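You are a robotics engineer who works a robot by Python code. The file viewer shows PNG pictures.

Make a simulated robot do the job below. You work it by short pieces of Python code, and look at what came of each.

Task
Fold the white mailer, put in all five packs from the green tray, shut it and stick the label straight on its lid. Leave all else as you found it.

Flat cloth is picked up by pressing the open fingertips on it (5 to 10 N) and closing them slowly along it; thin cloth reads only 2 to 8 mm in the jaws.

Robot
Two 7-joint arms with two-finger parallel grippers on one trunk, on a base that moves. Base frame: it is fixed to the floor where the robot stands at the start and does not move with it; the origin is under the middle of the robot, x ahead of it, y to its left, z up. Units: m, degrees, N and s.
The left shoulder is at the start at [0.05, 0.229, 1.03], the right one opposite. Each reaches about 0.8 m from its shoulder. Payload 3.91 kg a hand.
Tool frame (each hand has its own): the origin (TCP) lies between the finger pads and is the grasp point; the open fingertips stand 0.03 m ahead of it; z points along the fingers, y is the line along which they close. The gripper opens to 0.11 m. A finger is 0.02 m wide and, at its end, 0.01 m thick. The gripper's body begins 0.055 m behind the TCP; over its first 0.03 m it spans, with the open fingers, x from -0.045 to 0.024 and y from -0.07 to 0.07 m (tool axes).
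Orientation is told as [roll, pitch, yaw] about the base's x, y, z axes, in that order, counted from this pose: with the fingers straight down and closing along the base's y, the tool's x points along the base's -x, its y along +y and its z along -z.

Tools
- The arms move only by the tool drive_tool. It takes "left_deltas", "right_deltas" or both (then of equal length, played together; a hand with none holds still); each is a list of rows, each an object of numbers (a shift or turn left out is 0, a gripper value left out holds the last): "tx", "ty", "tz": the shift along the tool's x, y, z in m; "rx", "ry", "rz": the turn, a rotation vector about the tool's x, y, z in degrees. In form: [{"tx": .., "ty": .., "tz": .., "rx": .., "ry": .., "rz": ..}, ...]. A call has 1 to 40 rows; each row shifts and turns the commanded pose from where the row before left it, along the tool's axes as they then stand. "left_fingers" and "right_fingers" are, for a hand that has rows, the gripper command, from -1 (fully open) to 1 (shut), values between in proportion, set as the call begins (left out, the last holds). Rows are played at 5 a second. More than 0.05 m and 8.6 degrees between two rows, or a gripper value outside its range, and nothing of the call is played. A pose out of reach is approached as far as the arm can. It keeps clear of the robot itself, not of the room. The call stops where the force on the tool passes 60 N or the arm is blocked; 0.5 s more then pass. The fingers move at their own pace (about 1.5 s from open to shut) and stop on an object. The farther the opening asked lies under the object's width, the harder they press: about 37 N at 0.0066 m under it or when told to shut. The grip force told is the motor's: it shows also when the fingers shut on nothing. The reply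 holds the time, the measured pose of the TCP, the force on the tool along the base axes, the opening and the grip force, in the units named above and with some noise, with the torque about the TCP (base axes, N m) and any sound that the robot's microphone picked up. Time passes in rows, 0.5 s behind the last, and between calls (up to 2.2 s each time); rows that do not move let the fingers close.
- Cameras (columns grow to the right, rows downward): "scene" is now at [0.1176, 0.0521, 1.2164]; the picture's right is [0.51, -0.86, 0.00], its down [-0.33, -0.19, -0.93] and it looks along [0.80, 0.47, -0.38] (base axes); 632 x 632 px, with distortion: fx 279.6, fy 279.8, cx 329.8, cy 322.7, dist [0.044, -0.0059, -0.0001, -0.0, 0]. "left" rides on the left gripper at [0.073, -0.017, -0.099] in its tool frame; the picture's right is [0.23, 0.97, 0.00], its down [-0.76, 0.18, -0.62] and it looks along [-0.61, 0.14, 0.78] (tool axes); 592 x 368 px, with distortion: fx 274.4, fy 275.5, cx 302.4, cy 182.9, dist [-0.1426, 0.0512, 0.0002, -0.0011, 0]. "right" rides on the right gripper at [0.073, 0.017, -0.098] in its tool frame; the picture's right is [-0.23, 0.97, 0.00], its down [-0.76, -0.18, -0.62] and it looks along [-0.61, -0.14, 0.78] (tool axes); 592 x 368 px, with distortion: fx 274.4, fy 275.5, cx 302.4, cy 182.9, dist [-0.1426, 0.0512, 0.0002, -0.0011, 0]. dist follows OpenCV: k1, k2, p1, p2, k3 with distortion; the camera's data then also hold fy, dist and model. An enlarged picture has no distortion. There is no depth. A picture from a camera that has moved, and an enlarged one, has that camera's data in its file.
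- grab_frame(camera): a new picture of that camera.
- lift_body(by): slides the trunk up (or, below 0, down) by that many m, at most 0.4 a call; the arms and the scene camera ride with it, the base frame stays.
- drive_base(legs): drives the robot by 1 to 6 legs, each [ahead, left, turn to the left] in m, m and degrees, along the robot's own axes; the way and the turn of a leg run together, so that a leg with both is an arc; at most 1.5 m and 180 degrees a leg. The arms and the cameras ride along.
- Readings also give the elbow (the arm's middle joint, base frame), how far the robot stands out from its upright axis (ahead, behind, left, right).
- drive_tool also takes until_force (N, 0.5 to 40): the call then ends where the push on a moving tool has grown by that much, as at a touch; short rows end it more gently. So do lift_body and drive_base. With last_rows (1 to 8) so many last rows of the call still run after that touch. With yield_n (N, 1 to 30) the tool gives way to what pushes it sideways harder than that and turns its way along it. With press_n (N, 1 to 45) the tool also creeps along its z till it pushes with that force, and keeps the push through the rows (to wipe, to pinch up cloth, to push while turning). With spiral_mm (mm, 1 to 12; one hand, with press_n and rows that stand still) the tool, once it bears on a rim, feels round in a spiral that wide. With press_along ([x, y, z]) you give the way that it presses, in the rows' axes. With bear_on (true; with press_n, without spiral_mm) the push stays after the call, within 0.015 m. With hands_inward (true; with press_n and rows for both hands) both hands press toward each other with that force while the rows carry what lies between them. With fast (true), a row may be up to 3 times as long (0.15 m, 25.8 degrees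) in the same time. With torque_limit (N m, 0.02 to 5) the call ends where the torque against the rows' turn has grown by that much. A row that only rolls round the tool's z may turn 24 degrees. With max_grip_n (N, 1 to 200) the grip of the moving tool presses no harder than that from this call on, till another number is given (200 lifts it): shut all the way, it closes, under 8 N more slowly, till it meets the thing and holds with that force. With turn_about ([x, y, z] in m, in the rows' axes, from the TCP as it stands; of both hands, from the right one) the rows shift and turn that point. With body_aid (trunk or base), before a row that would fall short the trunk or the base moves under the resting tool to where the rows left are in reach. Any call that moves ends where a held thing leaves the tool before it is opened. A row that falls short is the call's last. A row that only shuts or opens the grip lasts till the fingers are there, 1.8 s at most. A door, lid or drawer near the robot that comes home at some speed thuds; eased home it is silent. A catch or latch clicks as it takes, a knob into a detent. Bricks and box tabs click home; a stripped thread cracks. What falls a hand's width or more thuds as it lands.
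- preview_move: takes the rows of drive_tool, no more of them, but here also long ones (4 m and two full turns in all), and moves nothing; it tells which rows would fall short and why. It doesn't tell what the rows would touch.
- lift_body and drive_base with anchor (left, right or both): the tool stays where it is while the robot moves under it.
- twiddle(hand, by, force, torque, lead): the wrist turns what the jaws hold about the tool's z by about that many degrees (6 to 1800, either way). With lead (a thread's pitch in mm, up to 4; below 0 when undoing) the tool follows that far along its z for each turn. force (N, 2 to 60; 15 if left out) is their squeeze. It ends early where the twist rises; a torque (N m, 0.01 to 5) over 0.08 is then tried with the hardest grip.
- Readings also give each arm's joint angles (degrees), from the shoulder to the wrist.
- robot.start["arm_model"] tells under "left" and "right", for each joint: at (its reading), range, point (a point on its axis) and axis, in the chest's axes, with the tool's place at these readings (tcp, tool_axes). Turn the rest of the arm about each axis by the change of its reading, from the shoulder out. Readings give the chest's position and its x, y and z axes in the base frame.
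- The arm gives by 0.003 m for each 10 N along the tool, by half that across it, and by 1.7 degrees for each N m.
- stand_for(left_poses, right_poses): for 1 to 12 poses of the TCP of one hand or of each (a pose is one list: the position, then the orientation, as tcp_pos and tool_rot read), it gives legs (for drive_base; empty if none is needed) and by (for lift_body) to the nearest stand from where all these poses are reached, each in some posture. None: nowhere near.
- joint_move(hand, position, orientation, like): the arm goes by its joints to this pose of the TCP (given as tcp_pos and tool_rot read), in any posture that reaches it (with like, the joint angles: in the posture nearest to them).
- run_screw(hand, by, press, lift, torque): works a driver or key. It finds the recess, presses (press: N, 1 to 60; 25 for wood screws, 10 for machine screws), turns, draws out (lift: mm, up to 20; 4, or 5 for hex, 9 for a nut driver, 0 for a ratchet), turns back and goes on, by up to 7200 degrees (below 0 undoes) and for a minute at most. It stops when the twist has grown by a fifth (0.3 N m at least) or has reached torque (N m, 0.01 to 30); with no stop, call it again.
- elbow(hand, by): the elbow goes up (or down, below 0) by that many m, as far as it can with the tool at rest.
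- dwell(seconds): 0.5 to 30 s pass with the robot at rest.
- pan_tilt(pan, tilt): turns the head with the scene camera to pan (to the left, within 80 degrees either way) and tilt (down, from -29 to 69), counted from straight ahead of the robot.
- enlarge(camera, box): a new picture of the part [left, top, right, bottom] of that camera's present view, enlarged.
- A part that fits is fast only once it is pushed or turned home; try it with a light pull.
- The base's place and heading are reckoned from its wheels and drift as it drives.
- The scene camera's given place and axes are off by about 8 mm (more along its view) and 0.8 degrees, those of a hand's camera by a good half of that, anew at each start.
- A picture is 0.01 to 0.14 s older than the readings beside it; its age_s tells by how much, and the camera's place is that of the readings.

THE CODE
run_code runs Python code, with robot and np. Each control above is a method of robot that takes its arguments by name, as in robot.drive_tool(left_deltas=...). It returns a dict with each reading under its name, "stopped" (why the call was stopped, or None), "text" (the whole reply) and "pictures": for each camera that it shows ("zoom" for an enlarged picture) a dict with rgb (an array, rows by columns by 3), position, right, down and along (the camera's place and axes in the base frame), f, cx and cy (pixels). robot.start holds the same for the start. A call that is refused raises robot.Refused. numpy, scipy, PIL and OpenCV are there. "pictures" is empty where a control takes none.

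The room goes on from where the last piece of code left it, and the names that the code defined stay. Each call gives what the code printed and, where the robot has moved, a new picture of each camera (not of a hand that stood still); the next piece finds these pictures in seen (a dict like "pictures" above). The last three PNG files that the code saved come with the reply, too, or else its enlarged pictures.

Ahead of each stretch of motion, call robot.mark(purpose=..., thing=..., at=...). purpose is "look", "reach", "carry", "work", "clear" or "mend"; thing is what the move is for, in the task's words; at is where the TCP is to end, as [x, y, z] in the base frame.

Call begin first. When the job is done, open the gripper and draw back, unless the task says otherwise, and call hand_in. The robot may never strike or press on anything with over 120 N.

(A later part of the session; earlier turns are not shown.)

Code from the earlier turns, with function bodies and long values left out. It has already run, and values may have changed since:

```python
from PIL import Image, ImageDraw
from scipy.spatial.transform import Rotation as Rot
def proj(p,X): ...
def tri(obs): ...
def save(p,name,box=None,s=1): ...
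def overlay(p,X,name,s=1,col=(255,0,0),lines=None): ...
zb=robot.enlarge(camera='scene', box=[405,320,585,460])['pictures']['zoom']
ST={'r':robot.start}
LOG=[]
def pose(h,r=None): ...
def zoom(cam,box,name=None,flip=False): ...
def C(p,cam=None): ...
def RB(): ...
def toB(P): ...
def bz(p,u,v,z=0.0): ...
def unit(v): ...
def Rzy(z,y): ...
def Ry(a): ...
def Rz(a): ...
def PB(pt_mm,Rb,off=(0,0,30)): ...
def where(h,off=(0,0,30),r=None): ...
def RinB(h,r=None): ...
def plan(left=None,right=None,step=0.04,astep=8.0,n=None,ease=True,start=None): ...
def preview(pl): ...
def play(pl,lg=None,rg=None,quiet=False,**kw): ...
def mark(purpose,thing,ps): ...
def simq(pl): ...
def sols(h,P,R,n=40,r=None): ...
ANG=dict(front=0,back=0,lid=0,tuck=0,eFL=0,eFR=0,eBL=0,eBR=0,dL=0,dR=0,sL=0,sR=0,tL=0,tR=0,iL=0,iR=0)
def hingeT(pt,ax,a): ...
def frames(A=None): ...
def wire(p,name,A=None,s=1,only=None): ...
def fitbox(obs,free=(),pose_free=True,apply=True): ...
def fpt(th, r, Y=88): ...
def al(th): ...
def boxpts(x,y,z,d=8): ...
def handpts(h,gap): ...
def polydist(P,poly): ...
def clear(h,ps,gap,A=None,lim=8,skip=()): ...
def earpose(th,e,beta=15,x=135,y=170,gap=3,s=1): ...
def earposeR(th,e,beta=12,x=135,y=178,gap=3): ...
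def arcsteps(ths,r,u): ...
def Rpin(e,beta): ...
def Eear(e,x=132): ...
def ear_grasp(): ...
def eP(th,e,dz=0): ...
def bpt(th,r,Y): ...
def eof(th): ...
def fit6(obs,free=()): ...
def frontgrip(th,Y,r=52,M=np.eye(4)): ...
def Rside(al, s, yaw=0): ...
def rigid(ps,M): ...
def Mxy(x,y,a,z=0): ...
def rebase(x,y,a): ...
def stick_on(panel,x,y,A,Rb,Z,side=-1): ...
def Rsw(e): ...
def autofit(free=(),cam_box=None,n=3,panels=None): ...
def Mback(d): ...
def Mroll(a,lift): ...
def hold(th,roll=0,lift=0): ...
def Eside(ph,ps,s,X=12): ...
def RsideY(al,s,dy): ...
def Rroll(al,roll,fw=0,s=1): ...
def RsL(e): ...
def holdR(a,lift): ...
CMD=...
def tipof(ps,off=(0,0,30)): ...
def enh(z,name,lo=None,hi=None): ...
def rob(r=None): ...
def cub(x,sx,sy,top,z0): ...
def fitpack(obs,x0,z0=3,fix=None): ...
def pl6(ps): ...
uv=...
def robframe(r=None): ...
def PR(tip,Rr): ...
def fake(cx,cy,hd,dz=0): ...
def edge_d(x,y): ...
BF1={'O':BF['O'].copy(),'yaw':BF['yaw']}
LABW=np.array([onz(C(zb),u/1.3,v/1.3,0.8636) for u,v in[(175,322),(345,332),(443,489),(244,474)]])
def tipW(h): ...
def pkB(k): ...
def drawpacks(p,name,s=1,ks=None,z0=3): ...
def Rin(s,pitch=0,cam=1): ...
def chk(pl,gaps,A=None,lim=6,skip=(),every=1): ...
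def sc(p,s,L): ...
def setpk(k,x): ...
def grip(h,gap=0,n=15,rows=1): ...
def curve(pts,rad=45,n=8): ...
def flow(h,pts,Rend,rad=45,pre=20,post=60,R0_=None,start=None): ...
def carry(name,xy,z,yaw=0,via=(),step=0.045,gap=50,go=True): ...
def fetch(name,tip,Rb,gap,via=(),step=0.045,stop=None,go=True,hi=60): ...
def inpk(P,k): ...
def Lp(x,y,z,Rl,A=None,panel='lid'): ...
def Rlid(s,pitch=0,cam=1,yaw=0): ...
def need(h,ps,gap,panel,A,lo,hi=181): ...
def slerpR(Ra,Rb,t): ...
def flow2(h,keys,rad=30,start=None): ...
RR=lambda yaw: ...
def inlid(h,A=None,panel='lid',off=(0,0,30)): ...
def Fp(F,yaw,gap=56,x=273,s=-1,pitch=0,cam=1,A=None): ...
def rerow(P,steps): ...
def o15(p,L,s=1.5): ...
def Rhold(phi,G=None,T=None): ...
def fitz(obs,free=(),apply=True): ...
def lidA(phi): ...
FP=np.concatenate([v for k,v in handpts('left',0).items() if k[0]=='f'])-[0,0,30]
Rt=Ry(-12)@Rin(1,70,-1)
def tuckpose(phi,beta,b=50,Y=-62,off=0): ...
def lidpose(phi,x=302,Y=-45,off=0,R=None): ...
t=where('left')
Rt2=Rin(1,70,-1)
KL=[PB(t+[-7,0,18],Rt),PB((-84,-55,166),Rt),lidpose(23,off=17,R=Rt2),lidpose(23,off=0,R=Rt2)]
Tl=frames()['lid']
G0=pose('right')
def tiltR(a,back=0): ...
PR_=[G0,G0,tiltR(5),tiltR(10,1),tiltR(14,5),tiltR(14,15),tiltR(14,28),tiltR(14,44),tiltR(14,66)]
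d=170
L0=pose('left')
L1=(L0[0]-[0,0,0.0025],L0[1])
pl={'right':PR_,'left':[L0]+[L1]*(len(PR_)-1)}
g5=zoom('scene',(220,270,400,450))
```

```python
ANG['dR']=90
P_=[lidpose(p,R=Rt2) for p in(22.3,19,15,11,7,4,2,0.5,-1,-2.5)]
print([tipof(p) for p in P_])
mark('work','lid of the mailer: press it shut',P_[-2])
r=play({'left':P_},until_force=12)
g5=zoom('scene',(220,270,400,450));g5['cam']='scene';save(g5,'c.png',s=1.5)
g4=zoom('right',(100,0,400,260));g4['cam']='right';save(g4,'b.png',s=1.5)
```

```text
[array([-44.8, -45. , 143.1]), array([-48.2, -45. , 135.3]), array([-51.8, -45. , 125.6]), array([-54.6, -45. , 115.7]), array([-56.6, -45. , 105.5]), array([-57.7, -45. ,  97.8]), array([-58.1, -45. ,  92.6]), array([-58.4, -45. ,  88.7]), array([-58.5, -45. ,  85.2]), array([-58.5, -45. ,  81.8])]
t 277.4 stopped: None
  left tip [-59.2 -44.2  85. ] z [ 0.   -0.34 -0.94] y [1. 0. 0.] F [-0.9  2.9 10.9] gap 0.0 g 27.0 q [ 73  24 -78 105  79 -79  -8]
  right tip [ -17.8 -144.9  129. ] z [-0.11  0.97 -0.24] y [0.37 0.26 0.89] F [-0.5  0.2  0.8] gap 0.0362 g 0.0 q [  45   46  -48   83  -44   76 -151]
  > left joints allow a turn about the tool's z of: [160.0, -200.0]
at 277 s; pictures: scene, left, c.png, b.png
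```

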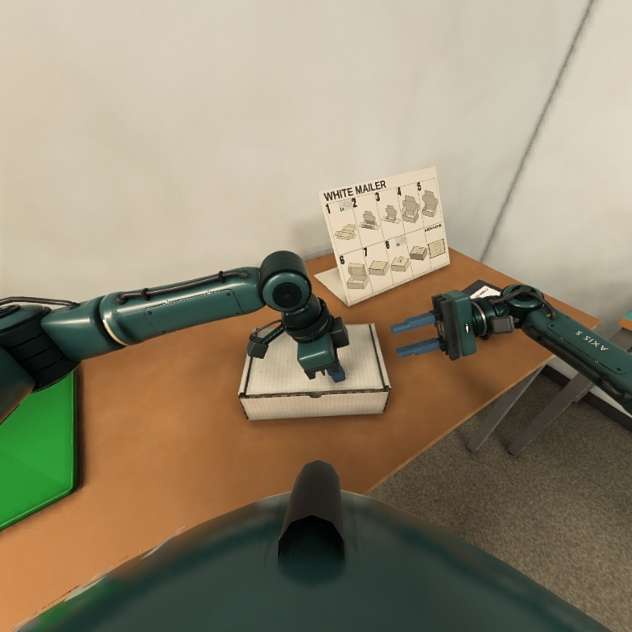

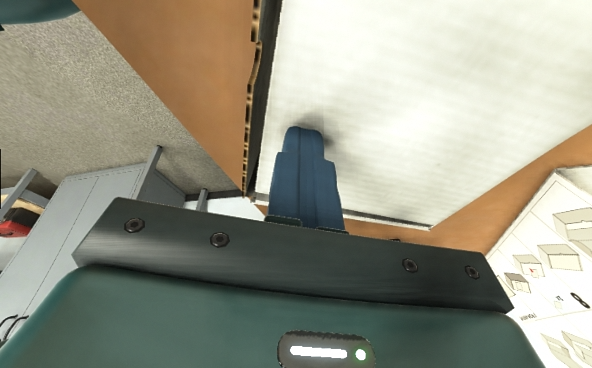

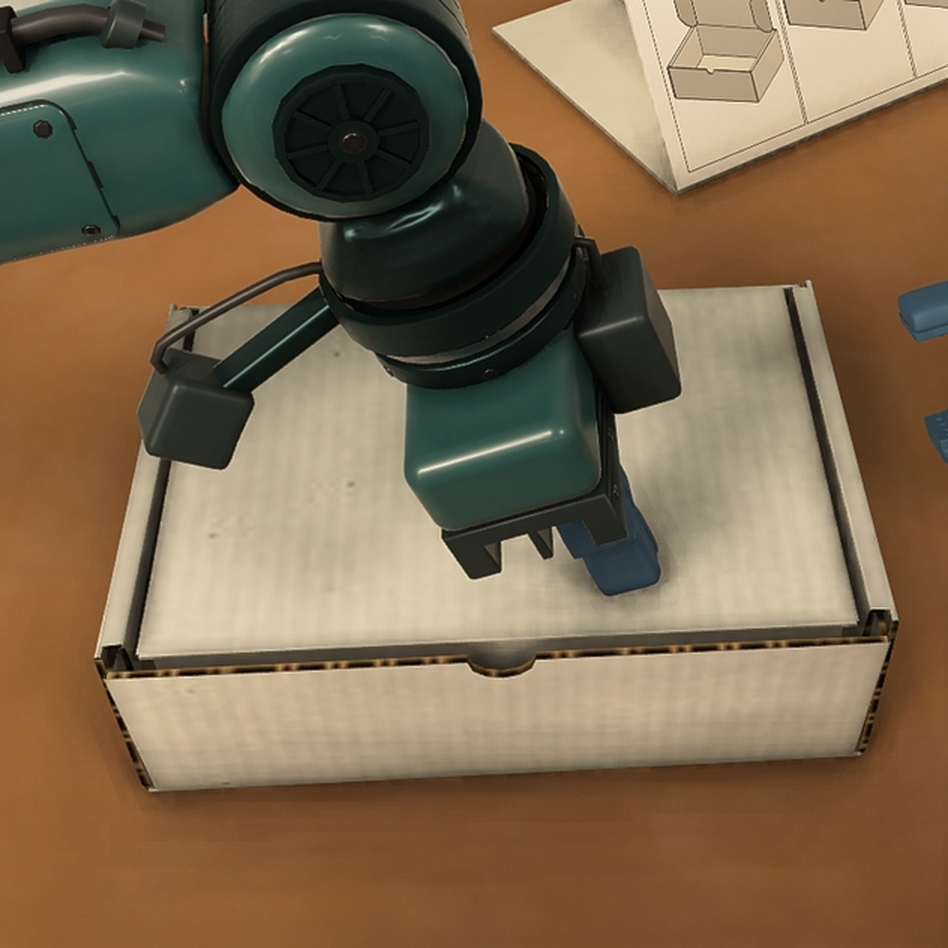

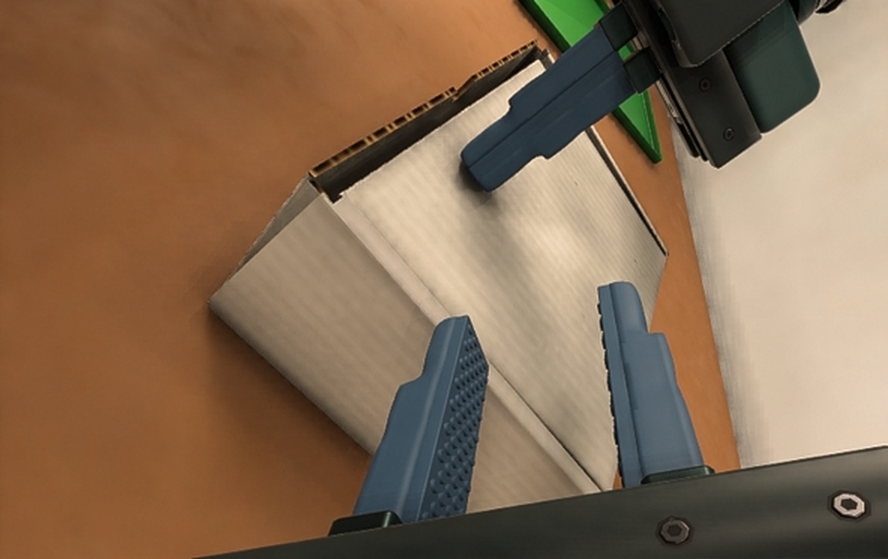

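```python
ANG.update(lidA(-0.8));ANG['tuck']=88
pp=[r for r in LOG if abs(r['t']-265.3)<0.05][0]['pictures']['scene'];pp['cam']='scene'
LABW2=LABW+Rz(-10.42)@[-0.004,0.009,0]
im=Image.fromarray(np.array(pp['rgb']).astype(np.uint8)).crop((440,265,560,345)).resize((960,640),Image.LANCZOS);d=ImageDraw.Draw(im)
uv=(proj(C(pp),LABW2)-[440,265]+.5)*8-.5;d.line([tuple(a) for a in uv]+[tuple(uv[0])],fill=(255,0,0));im.save('a.png')
LB=toB(LABW2)*1000;print(LB.round());ne=(LB[2]+LB[3])/2;dr=unit((LB[0]+LB[1])/2-ne);lyaw=np.degrees(np.arctan2(dr[1],dr[0]));print(ne,lyaw)
def Rlab(yaw,p,s): return Rz(yaw)@Rzy((np.cos(np.radians(p)),0,-np.sin(np.radians(p))),(0,0,s))
for s in(1,-1):
    for nm,ps_ in(('pick',PB(ne+dr*22,Rlab(lyaw,12,s))),('pre',PB(ne-dr*30,Rlab(lyaw,12,s))),('place',PB((-36,0,96),Rlab(0,12,s)))):
        print(s,nm,[(o[0].round().astype(int).tolist(),round(o[1]),int(toB(o[2][3])[2]*1000)) for o in sols('right',*ps_,n=24)[:6]])
print((toB(np.array(ST['r']['chest position']))*1000).round())
for p in[(-114,489),(-169,186),(-223,-153),(-258,-412),(-285,-580)]:
    W=np.array([p[0],p[1],0])/1000@Rz(np.degrees(BF1['yaw'])).T+BF1['O'];print((toB(W)*1000).round())
```

```text
Traceback (most recent call last):
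  File "code157", line 2, in <module>
    pp=[r for r in LOG if abs(r['t']-265.3)<0.05][0]['pictures']['scene'];pp['cam']='scene'
       ~~~~~~~~~~~~~~~~~~~~~~~~~~~~~~~~~~~~~~~~~~~~~~~~~~~~~~~~~^^^^^^^^^
KeyError: 'scene'
at 277 s; pictures: none, as the robot has not moved
```

```python
LABW2=LABW+Rz(-10.42)@[-0.004,0.009,0]
zz=zoom('scene',(440,255,560,355));zz['cam']='scene';overlay(C(zz),LABW2,'a.png',s=1.2,lines=[(0,1),(1,2),(2,3),(3,0)])
LB=toB(LABW2)*1000;print(LB.round());ne=(LB[2]+LB[3])/2;dr=unit((LB[0]+LB[1])/2-ne);lyaw=np.degrees(np.arctan2(dr[1],dr[0]));print(ne,lyaw)
def Rlab(yaw,p,s): return Rz(yaw)@Rzy((np.cos(np.radians(p)),0,-np.sin(np.radians(p))),(0,0,s))
for s in(1,-1):
    for nm,ps_ in(('pick',PB(ne+dr*22,Rlab(lyaw,12,s))),('pre',PB(ne-dr*30,Rlab(lyaw,12,s))),('place',PB((-36,0,96),Rlab(0,12,s)))):
        print(s,nm,[(o[0].round().astype(int).tolist(),round(o[1]),int(toB(o[2][3])[2]*1000)) for o in sols('right',*ps_,n=24)[:6]])
print((toB(np.array(ST['r']['chest position']))*1000).round())
for p in[(-114,489),(-169,186),(-223,-153),(-258,-412),(-285,-580)]:
    W=np.array([p[0],p[1],0])/1000@Rz(np.degrees(BF1['yaw'])).T+BF1['O'];print((toB(W)*1000).round())
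```

```text
[[ 180. -387.   63.]
 [ 227. -452.   63.]
 [ 128. -519.   63.]
 [  83. -455.   63.]]
[ 105.8567 -486.9899   63.1   ] 34.631764725745676
1 pick [([32, 40, 2, 46, 110, -65, 2], 44, 140), ([35, 29, 26, 46, 84, -76, 4], 39, 124), ([34, 49, -22, 46, 134, -57, -3], 30, 168), ([74, 58, -118, 46, 35, 55, 145], 27, 273), ([75, 18, 120, 47, -25, -96, -31], 19, 248), ([72, 59, -112, 46, -149, -54, -33], 15, 268)]
1 pre [([25, 48, -2, 50, 123, -65, 0], 41, 150), ([29, 34, 27, 50, 90, -79, 4], 36, 118), ([70, 65, -111, 50, 29, 57, 146], 26, 274), ([49, 66, -73, 50, 5, 55, 156], 16, 240), ([74, 21, 119, 50, -24, -104, -32], 11, 243), ([41, 64, -57, 50, -7, 55, 161], 11, 224)]
1 place [([22, 12, -73, 118, 132, 84, -23], 26, 48), ([-2, -1, -53, 118, 121, 62, -41], 22, 21), ([17, 10, -68, 118, -51, -79, 153], 19, 37), ([101, -15, -138, 118, -156, 106, 60], 8, 372), ([79, 4, -121, 118, -3, -111, -151], 4, 260)]
-1 pick [([32, 44, -8, 46, -59, 61, 0], 44, 152), ([62, 60, -92, 46, 16, 52, -27], 44, 249), ([38, 53, -37, 46, -31, 54, -8], 44, 188), ([44, 57, -53, 46, -16, 52, -14], 44, 207), ([51, 59, -69, 46, -3, 51, -19], 44, 225), ([79, 56, -129, 47, -136, -57, 143], 18, 283)]
-1 pre [([30, 59, -31, 50, -28, 57, -10], 48, 192), ([51, 66, -76, 50, 7, 55, -25], 48, 243), ([66, 66, -104, 50, 25, 56, -32], 43, 269), ([26, 40, 15, 50, -76, 73, 4], 42, 127), ([81, 25, 132, 50, -41, -99, 141], 15, 273), ([81, 25, 132, 50, 138, 99, -39], 15, 273)]
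-1 place [([1, 1, -56, 118, 122, 65, 142], 24, 21), ([-4, -3, -51, 118, -60, -59, -42], 20, 22), ([-13, -10, -45, 118, 118, 48, 130], 13, 33), ([103, -17, -139, 118, -153, 104, -117], 6, 383), ([93, -7, -132, 118, 14, -110, 48], 5, 333), ([61, 12, -107, 118, 159, 107, -171], 1, 178)]
[-471.    4.  331.]
[-466.  383.    0.]
[-321.  111.    0.]
[-154. -189.    0.]
[ -21. -414.    0.]
[  62. -563.    0.]
at 277 s; pictures: a.png
```

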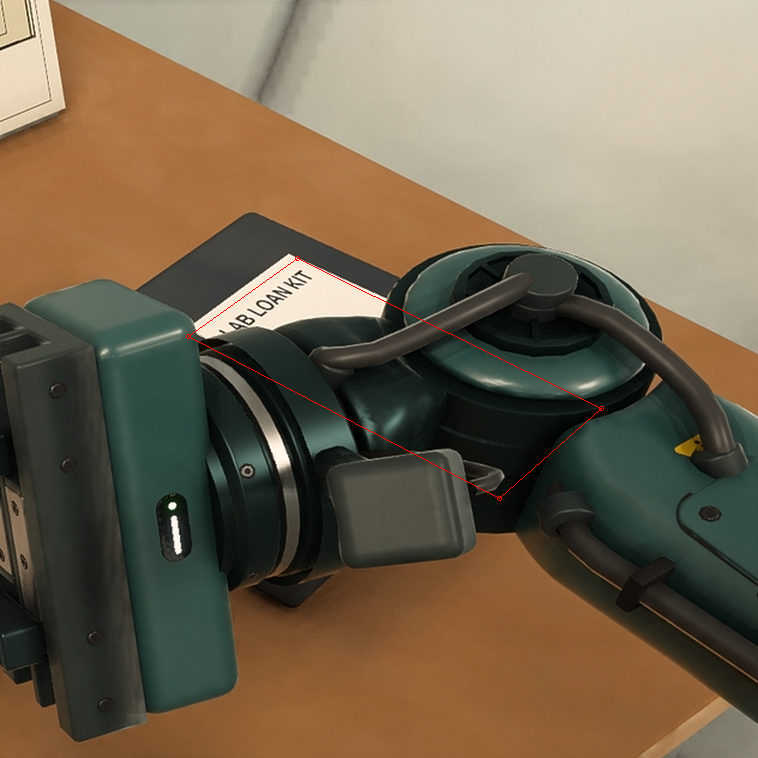

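```python
Rp=Rlab(lyaw,12,-1);pre=PB(ne-dr*30+[0,0,6.4],Rp);Ra=RinB('right')
print(np.degrees(Rot.from_matrix(Ra.T@Rp).as_rotvec()).round())
def rollmix(k,kr):
    za=Ra[:,2];zb_=Rp[:,2];ax=np.cross(za,zb_);ang=np.arcsin(np.linalg.norm(ax));Sw=Rot.from_rotvec(unit(ax)*ang).as_matrix()
    roll=Rot.from_matrix((Sw@Ra).T@Rp).as_rotvec(degrees=True)[2]
    if roll>0: roll-=360
    return Rot.from_rotvec(unit(ax)*ang*k).as_matrix()@Ra@Rz(roll*kr),roll
print(rollmix(1,1)[1],rollmix(0.5,0.4)[0].round(2))
KR=[PB((-12,-250,140),rollmix(0.2,0.22)[0]),PB((5,-380,130),rollmix(0.6,0.55)[0]),PB((35,-500,95),rollmix(0.95,0.9)[0]),PB(ne-dr*55+[0,0,12],Rp),pre]
t=where('left');KL=[PB(t+[0,3,30],Rt2),PB((-20,150,150),Rt2)]
pl=plan(left=flow2('left',KL,rad=20),right=flow2('right',KR,rad=[50,50,25,10]),step=0.04,astep=8.2)
chk({'right':pl['right']},{'right':30});preview(pl);simq({'right':pl['right']})
print([round(min((X@(RB().T@p[1]).T+toB(p[0])*1000)[:,2].min() for X in handpts('right',30).values())) for p in pl['right']])
```

```text
[-84.  20. 150.]
-188.00629997041312 [[-0.55 -0.73  0.4 ]
 [ 0.01  0.48  0.88]
 [-0.84  0.48 -0.26]]
preview 26 rows: right hand would fall short: row 6, 7, 8, 9, 10, 11, 12, 13, 14, 15, 16, 17, 18, 19, 20, 21, 22, 23, 24, 25 (row 6: joint 7 at its end (1 is at the shoulder); short by 0.018 m and 8.0 degrees; another posture of the arm reaches the last pose; with body_aid the robot looks for a place from which the rows are in reach)
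right 0 [  43.   45.  -45.   83.  -47.   77. -150.] err 0.0000 elbow [-281. -447.  175.] wrist [   6. -357.  182.]
right 4 [  30.   42.  -17.   84.  -60.   87. -171.] err 0.0014 elbow [-316. -439.  138.] wrist [ -21. -426.  195.]
right 8 [  27.   23.   19.   84.  -88.  109. -171.] err 0.1347 elbow [-301. -365.   87.] wrist [ -53. -488.  204.]
right 12 [  23.   27.   25.   83.  -89.  103. -171.] err 0.3108 elbow [-323. -384.   88.] wrist [ -89. -536.  198.]
right 16 [  20.   31.   29.   79.  -90.   97. -171.] err 0.4953 elbow [-338. -400.   92.] wrist [-112. -576.  185.]
right 20 [  19.   33.   31.   73.  -89.   88. -171.] err 0.6842 elbow [-350. -413.   97.] wrist [-130. -605.  166.]
right 24 [  22.   34.   32.   61.  -90.   82. -171.] err 0.8948 elbow [-335. -417.  106.] wrist [-128. -632.  132.]
right 26 [ 28.  34.  26.  52. -89.  79.   6.] err 0.0000 elbow [-312. -418.  119.] wrist [ -96. -626.  115.]
[78, 80, 84, 89, 89, 88, 89, 93, 97, 96, 87, 79, 72, 65, 59, 54, 50, 47, 45, 44, 44, 46, 46, 38, 31, 24, 19]
at 277 s; pictures: scene
```

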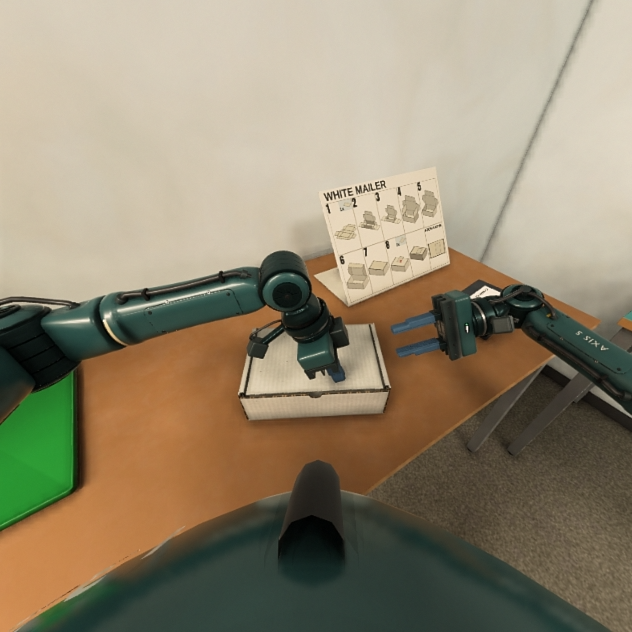

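```python
def rollmix(k,kr):
    za=Ra[:,2];zb_=Rp[:,2];ax=np.cross(za,zb_);ang=np.arcsin(np.linalg.norm(ax));Sw=Rot.from_rotvec(unit(ax)*ang).as_matrix()
    roll=Rot.from_matrix((Sw@Ra).T@Rp).as_rotvec(degrees=True)[2]
    return Rot.from_rotvec(unit(ax)*ang*k).as_matrix()@Ra@Rz(roll*kr),roll
KR=[PB((-12,-250,140),rollmix(0.2,0.24)[0]),PB((5,-380,130),rollmix(0.6,0.56)[0]),PB((35,-500,95),rollmix(0.95,0.9)[0]),PB(ne-dr*55+[0,0,12],Rp),pre]
pl=plan(left=flow2('left',KL,rad=20),right=flow2('right',KR,rad=[50,50,25,10]),step=0.04,astep=8.2)
# the left hand has a short way: let it finish early
a=plan(left=flow2('left',KL,rad=20),step=0.03)['left'];pl['left']=a+[a[-1]]*(len(pl['right'])-len(a))
chk({'right':pl['right']},{'right':30});preview(pl);simq({'right':pl['right']})
print([round(min((X@(RB().T@p[1]).T+toB(p[0])*1000)[:,2].min() for X in handpts('right',30).values())) for p in pl['right']])
def dispclear(ps_,gap,h='right'):
    o=[]
    for n,X in handpts(h,gap).items():
        W=(X@(RB().T@ps_[1]).T+toB(ps_[0])*1000-[ne[0],ne[1],0])@Rz(lyaw)
        lo=np.array([22,-62,0]);hi=np.array([145,66,64]);o.append(np.linalg.norm(np.maximum(0,np.maximum(lo-W,W-hi)),axis=1).min())
    return round(min(o))
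print([dispclear(p,30) for p in pl['right']])
```

```text
preview 24 rows: every row is in reach
right 0 [  43.   45.  -45.   83.  -47.   77. -150.] err 0.0000 elbow [-281. -447.  175.] wrist [   6. -357.  182.]
right 4 [  38.   53.  -38.   83.  -43.   76. -126.] err 0.0000 elbow [-318. -476.  187.] wrist [ -22. -428.  188.]
right 8 [  33.   63.  -37.   82.  -34.   71. -104.] err 0.0000 elbow [-356. -503.  212.] wrist [ -57. -497.  185.]
right 12 [ 27.  71. -37.  81. -25.  63. -82.] err 0.0000 elbow [-389. -521.  241.] wrist [ -95. -548.  182.]
right 16 [ 25.  74. -39.  74. -15.  59. -62.] err 0.0000 elbow [-399. -525.  249.] wrist [-119. -591.  161.]
right 20 [ 25.  74. -42.  67.  -8.  54. -38.] err 0.0000 elbow [-398. -525.  249.] wrist [-134. -623.  144.]
right 24 [ 37.  63. -48.  52. -13.  54. -15.] err 0.0000 elbow [-351. -504.  218.] wrist [ -96. -626.  115.]
[78, 79, 82, 87, 94, 101, 107, 108, 107, 107, 108, 105, 102, 100, 94, 83, 72, 63, 55, 49, 44, 39, 32, 24, 19]
[107, 107, 110, 113, 115, 114, 110, 106, 100, 89, 85, 89, 96, 87, 79, 74, 71, 72, 76, 80, 86, 88, 85, 74, 53]
at 277 s; pictures: scene
```

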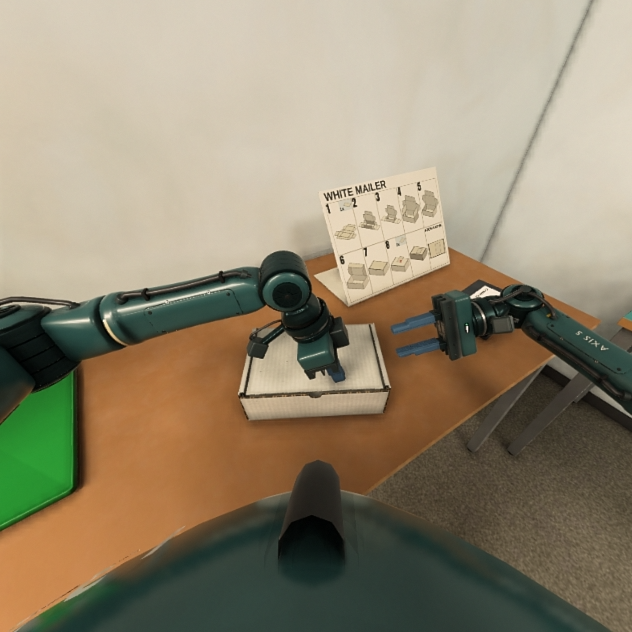

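```python
mark('reach','label on the dispenser',pre)
r=play(pl,rg=30);CMD['right']=pre;CMD['left']=KL[-1]
g5=zoom('scene',(220,270,400,450));g5['cam']='scene';wire(g5,'c.png',s=1.5)
k1=zoom('scene',(440,255,560,355));k1['cam']='scene';save(k1,'a.png',s=1.5)
k2=zoom('right',(130,0,450,200));k2['cam']='right';save(k2,'b.png',s=1.5)
```

```text
t 282.7 stopped: None
  left tip [-19.4 148.  145.8] z [ 0.   -0.34 -0.94] y [1. 0. 0.] F [-0.2  0.4 -0.2] gap 0.0 g 26.9 q [ 75  54 -67 109  96 -86 -33]
  right tip [  82.6 -502.6   68.4] z [ 0.8   0.56 -0.21] y [-0.18 -0.11 -0.98] F [-1.3 -0.4 -0.3] gap 0.0299 g 0.1 q [ 42  65 -58  52  -6  54 -18]
  > left joints allow a turn about the tool's z of: [140.0, -200.0]
  > right joints allow a turn about the tool's z of: [200.0, -170.0]
at 283 s; pictures: scene, right, left, c.png, a.png, b.png
```

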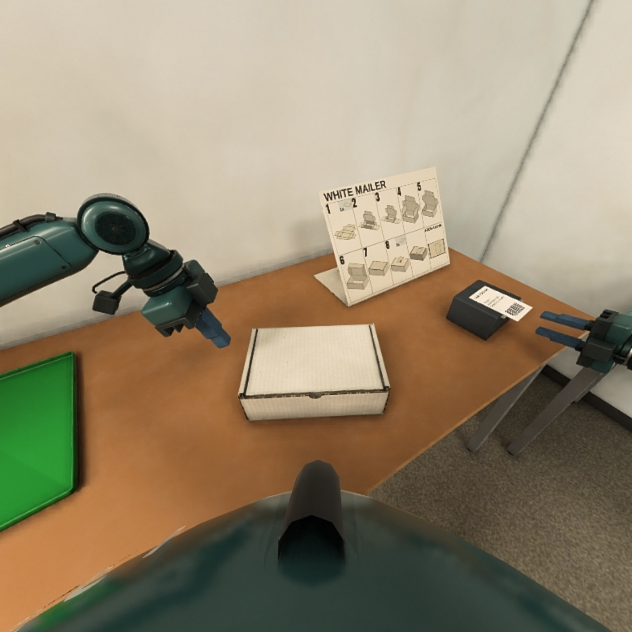

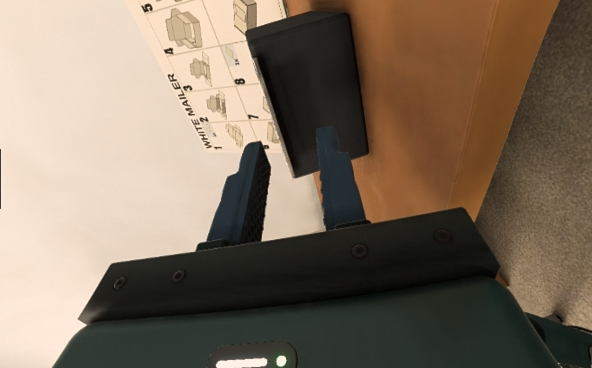

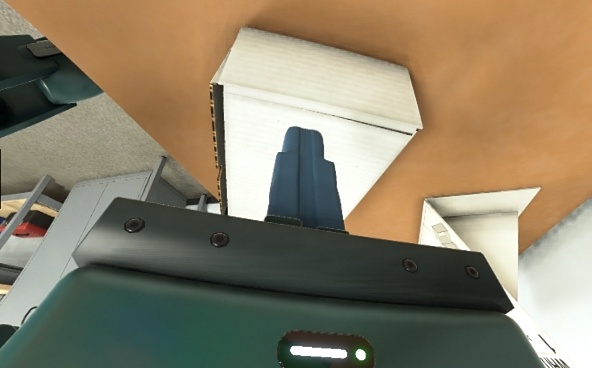

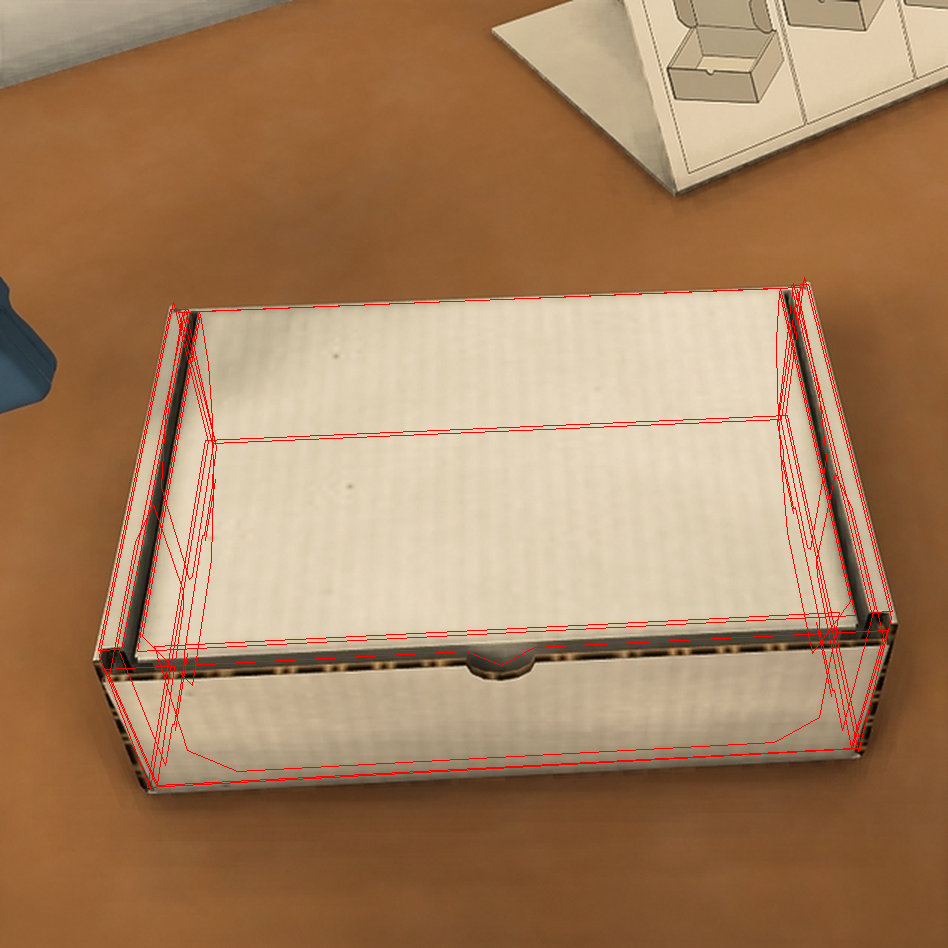

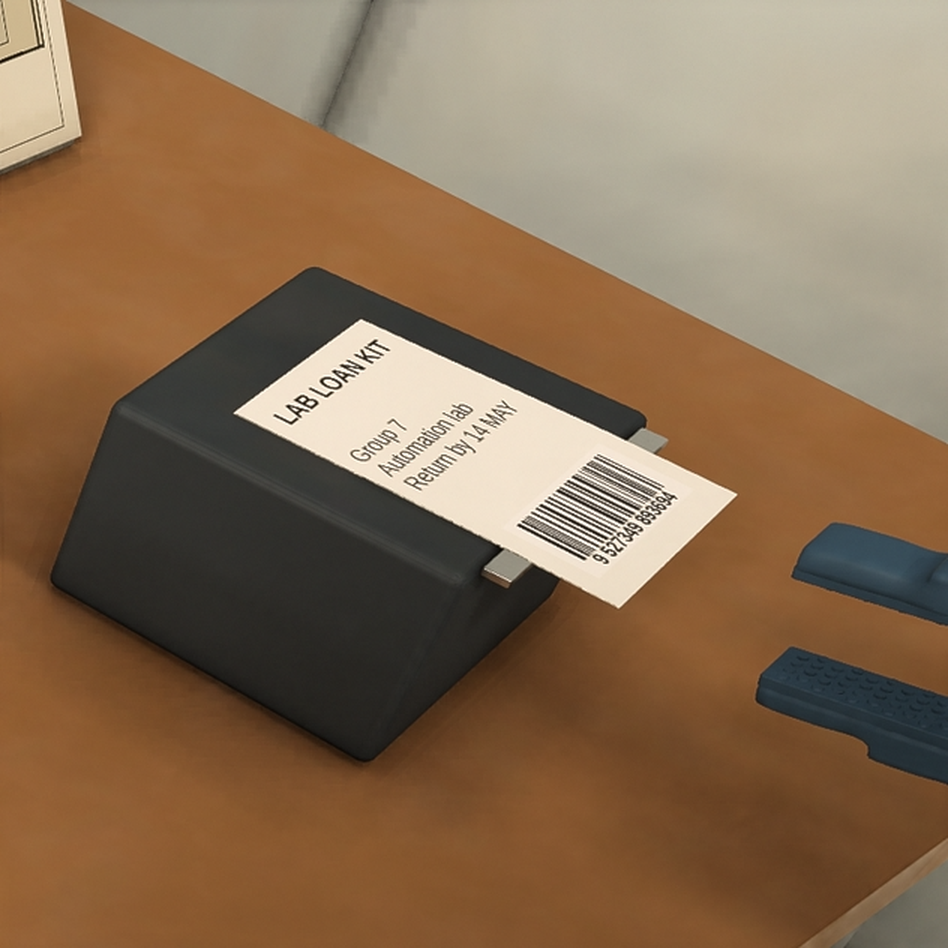

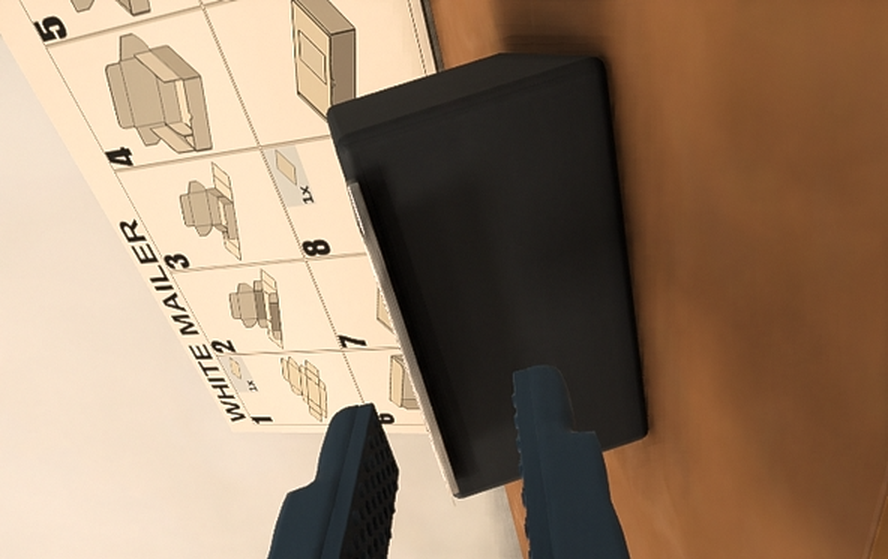

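```python
def tb(*o):
    X,e=tri([(C(p),(u+.5)/s-.5,(v+.5)/s-.5) for p,u,v,s in o]);return (toB(X)*1000).round(1),np.round(np.array(e)*1000,1)
print('cam',(toB(C(k2)['position'])*1000).round(1))
print('bar L',tb((k1,508,582,1.5),(k2,455,496,1.5)));print('bar R',tb((k1,668,439,1.5),(k2,349,181,1.5)))
print('foot L',tb((k1,368,763,1.5),(k2,647,436,1.5)))
zb2=dict(zb);zb2['position']=np.array(zb['position'])+Rz(-10.42)@[-0.004,0.009,0]
for n,a,b in[('FL',(233,413),(175,322)),('FR',(361,320),(345,332)),('NR',(737,494),(443,489)),('NL',(619,608),(244,474))]: print(n,tb((k1,*a,1.5),(zb2,*b,1.3)))
print('barL2',tb((k1,508,582,1.5),(zb2,197,435,1.3)))
k3=zoom('right',(225,40,325,140));k3['cam']='right';enh(k3,'a.png')
k4=zoom('right',(250,100,350,200));k4['cam']='right';enh(k4,'b.png')
```

```text
cam [  16.5 -644.1   71.5]
bar L (array([  94.2, -424.6,   71.1]), array([0.1, 0.1]))
bar R (array([ 154. , -505. ,   71.5]), array([0.4, 0.4]))
foot L (array([  96.5, -413.4,   -0.9]), array([0.8, 0.8]))
FL (array([ 181.4, -386.8,   63.6]), array([1.3, 1.3]))
FR (array([ 231.4, -451.7,   61.4]), array([0.6, 0.6]))
NR (array([ 134.9, -518.7,   61.8]), array([2.4, 2.4]))
NL (array([  86.6, -455. ,   63.6]), array([2.4, 2.4]))
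barL2 (array([  99.4, -430.2,   63.5]), array([2.1, 2.1]))
at 283 s; pictures: a.png, b.png
```

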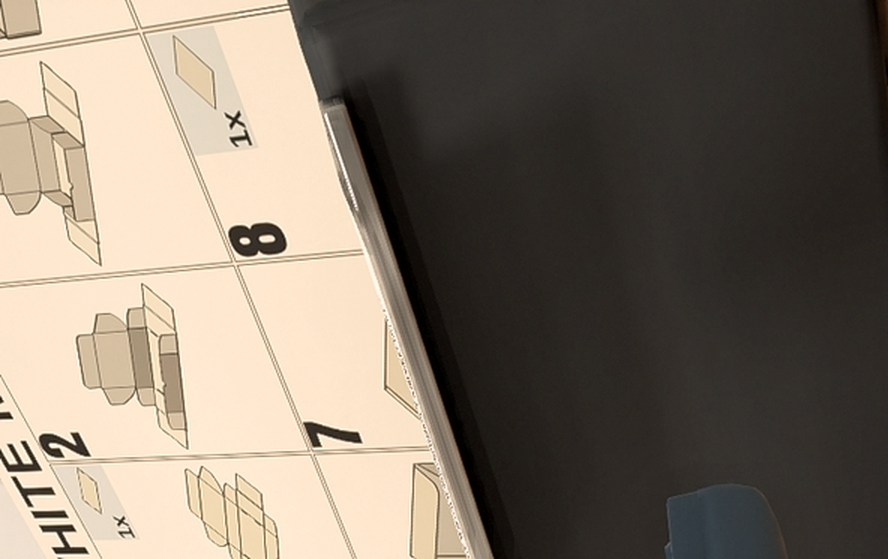

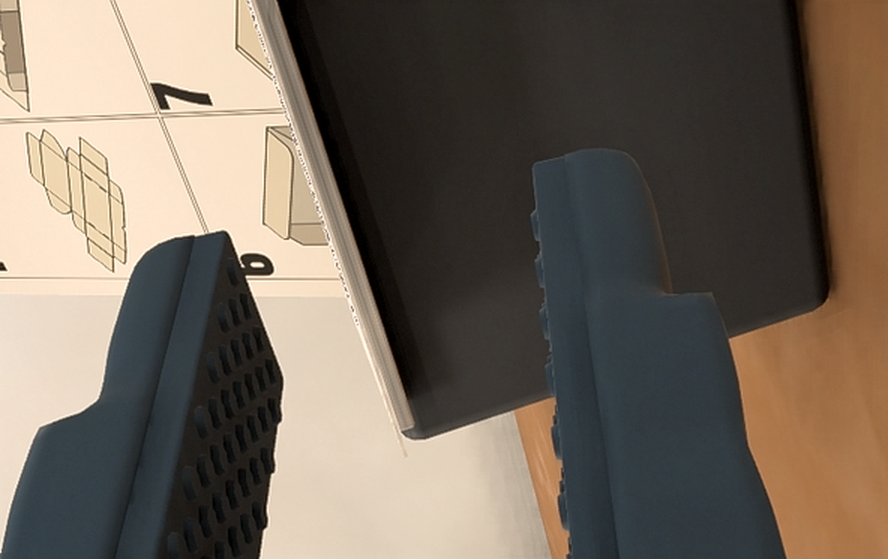

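```python
print('NL',tb((k1,619,608,1.5),(k4,405,457,1.5)))
LB=np.array([bz(k1,(u+.5)/1.5-.5,(v+.5)/1.5-.5,0.0717) for u,v in[(233,413),(361,320),(737,494),(619,608)]])*1000
print(LB.round(1),[round(np.linalg.norm(LB[i]-LB[i-1]),1) for i in range(4)])
ne=(LB[2]+LB[3])/2;dr=unit((LB[0]+LB[1])/2-ne);lyaw=np.degrees(np.arctan2(dr[1],dr[0]));print(ne,lyaw,np.degrees(np.arctan2(*(LB[3]-LB[2])[1::-1]))-90)
for b in([94.2,-424.6,71.1],[154,-505,71.5],[96.5,-413.4,0]): print((np.array(b)-ne)@Rz(lyaw))
P,R=pose('right');g=0.015
overlay(C(k1),[P+R@[x,s*(g+t),0.03] for s in(1,-1) for x in(.01,-.01) for t in (0,)],'a.png',s=1.5)
print((where('right')-ne)@Rz(lyaw))
```

```text
NL (array([  82. , -449.1,   71.9]), array([0.5, 0.5]))
[[ 173.2 -380.8   71.7]
 [ 218.2 -441.7   71.7]
 [ 127.1 -509.6   71.7]
 [  81.5 -448.8   71.7]] [np.float64(114.2), np.float64(75.7), np.float64(113.6), np.float64(76.0)]
[ 104.3037 -479.201    71.7   ] 36.634505090854816 36.90627385793064
[24.4731 49.8439 -0.6   ]
[ 24.4847 -50.3569  -0.2   ]
[ 33.0018  57.459  -71.7   ]
[-31.3772  -5.7879  -3.2884]
at 283 s; pictures: a.png
```

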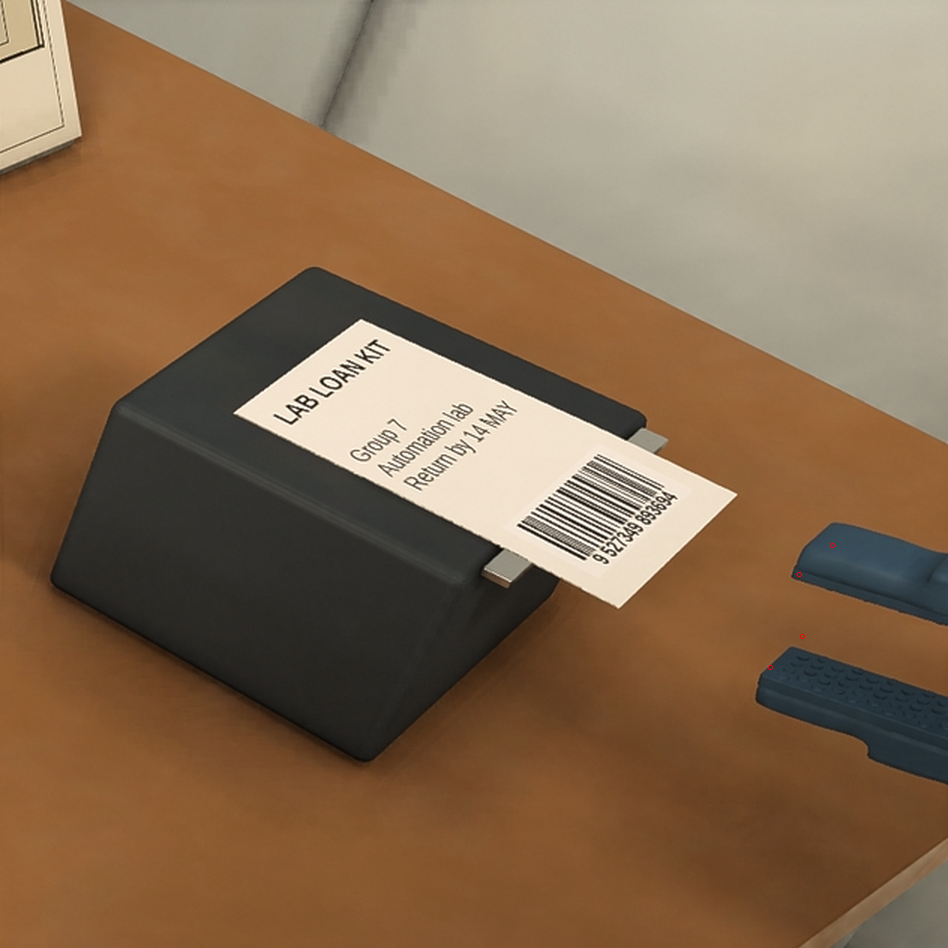

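```python
lyaw=36.75;dr=Rz(lyaw)@[1,0,0];Rp=Rlab(lyaw,6,-1)
G=PB(ne+dr*19+[0,0,-0.7],Rp);mid=PB(ne-dr*8+[0,0,1.5],Rp)
print(min((X@Rp.T+toB(G[0])*1000)[:,2].min() for X in handpts('right',30).values()),dispclear(G,30))
mark('reach','label on the dispenser',G)
r=play(plan(right=[mid,G],step=0.012,astep=3),rg=22)
print((where('right')-ne)@Rz(lyaw))
k1=zoom('scene',(460,265,560,355));k1['cam']='scene';save(k1,'a.png',s=1.5)
k2=zoom('right',(180,0,420,200));k2['cam']='right';enh(k2,'b.png')
```

```text
10.26838670197138 5
t 284.4 stopped: None
  left tip [-19.3 148.1 145.7] z [ 0.   -0.34 -0.94] y [ 1.  0. -0.] F [ 0.2 -0.6  0. ] gap 0.0 g 26.2 q [ 75  54 -67 109  96 -86 -33]
  right tip [ 118.6 -468.3   72.8] z [ 0.8   0.59 -0.1 ] y [-0.08 -0.06 -0.99] F [ 0.2 -0.2  0.3] gap 0.0223 g 0.0 q [ 46  56 -60  44  -3  57 -23]
  > right joints allow a turn about the tool's z of: [210.0, -160.0]
[18.0077  0.1999  1.0683]
at 284 s; pictures: scene, right, a.png, b.png
```

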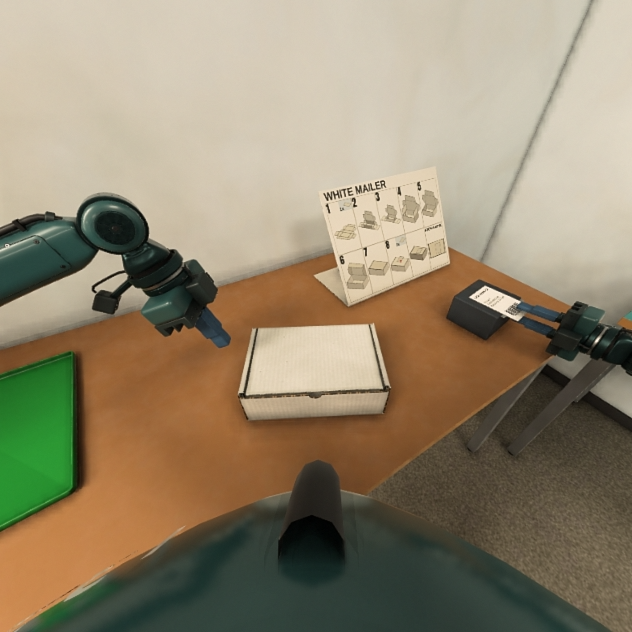

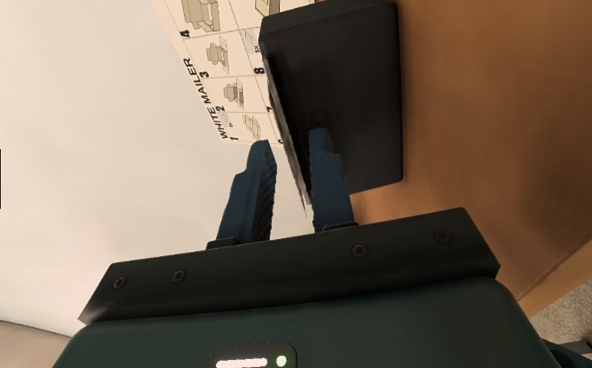

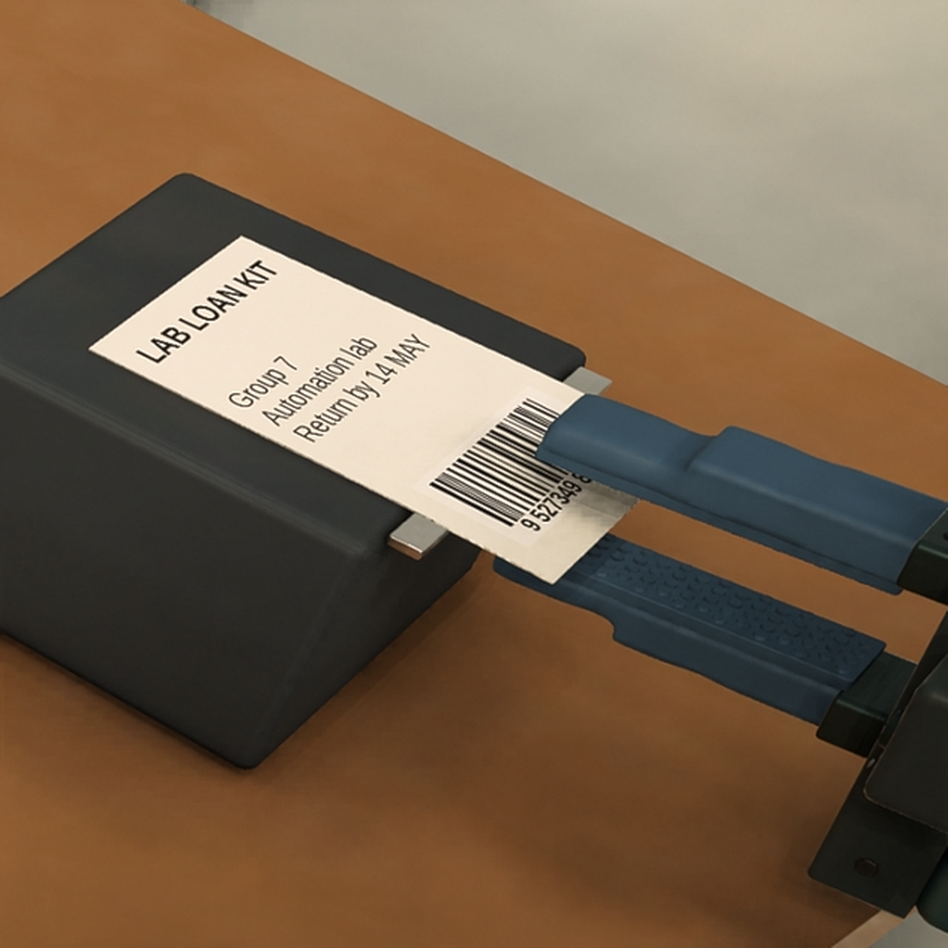

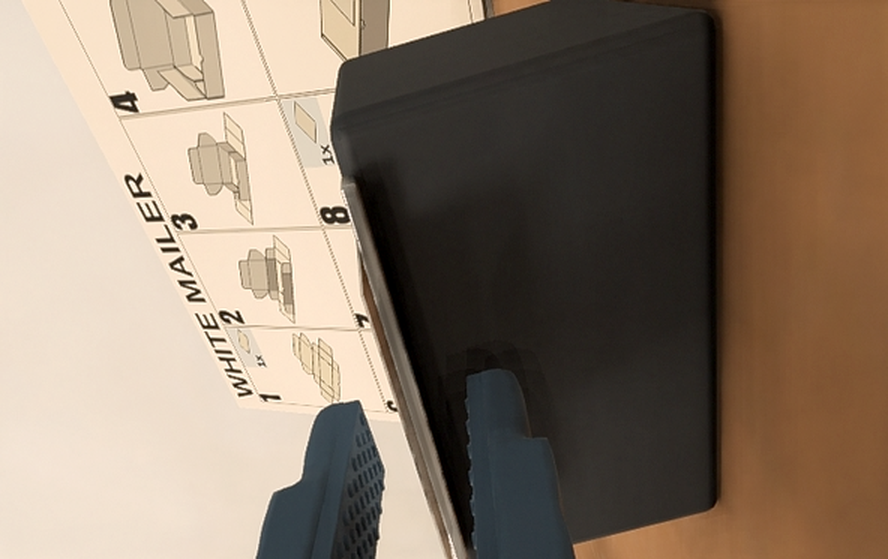

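```python
r=grip('right',0,25)
GL=pose('right')
t=where('right')
KP=[PB(t+[0,0,5],Rlab(lyaw,5,-1)),PB(t+[0,0,12]+dr*0.5,Rlab(lyaw,4,-1)),PB(t+[0,0,20]+dr*1,Rlab(lyaw,3,-1)),PB(t+[0,0,28]+dr*1,Rlab(lyaw,2,-1))]
mark('work','label: peel it off the dispenser',KP[-1])
r=play({'right':[GL]+KP},until_force=8)
k1=zoom('scene',(450,255,560,355));k1['cam']='scene';save(k1,'a.png',s=1.5)
```

```text
t 285.5 stopped: None
  left tip [-19.7 148.3 145.8] z [ 0.   -0.34 -0.94] y [ 1.  0. -0.] F [-0.3 -0.2 -0.5] gap 0.0 g 26.4 q [ 75  54 -67 109  96 -86 -33]
  right tip [ 119.  -468.7   76.8] z [ 0.8   0.59 -0.09] y [-0.07 -0.05 -1.  ] F [0.3 0.9 6.5] gap 0.0001 g 27.8 q [ 46  57 -59  44  -2  57 -23]
  > right joints allow a turn about the tool's z of: [210.0, -160.0]
t 287.2 stopped: None
  left tip [-19.7 148.2 145.7] z [ 0.   -0.34 -0.94] y [ 1.  0. -0.] F [ 0.9 -0.5  0.6] gap 0.0 g 26.7 q [ 75  54 -67 109  96 -86 -33]
  right tip [ 119.5 -467.6  100.8] z [ 0.8   0.6  -0.05] y [-0.04 -0.03 -1.  ] F [ 0.3 -0.3  0.3] gap 0.0001 g 27.2 q [ 46  58 -58  48  -2  56 -22]
  > right joints allow a turn about the tool's z of: [210.0, -160.0]
at 287 s; pictures: scene, right, a.png
```

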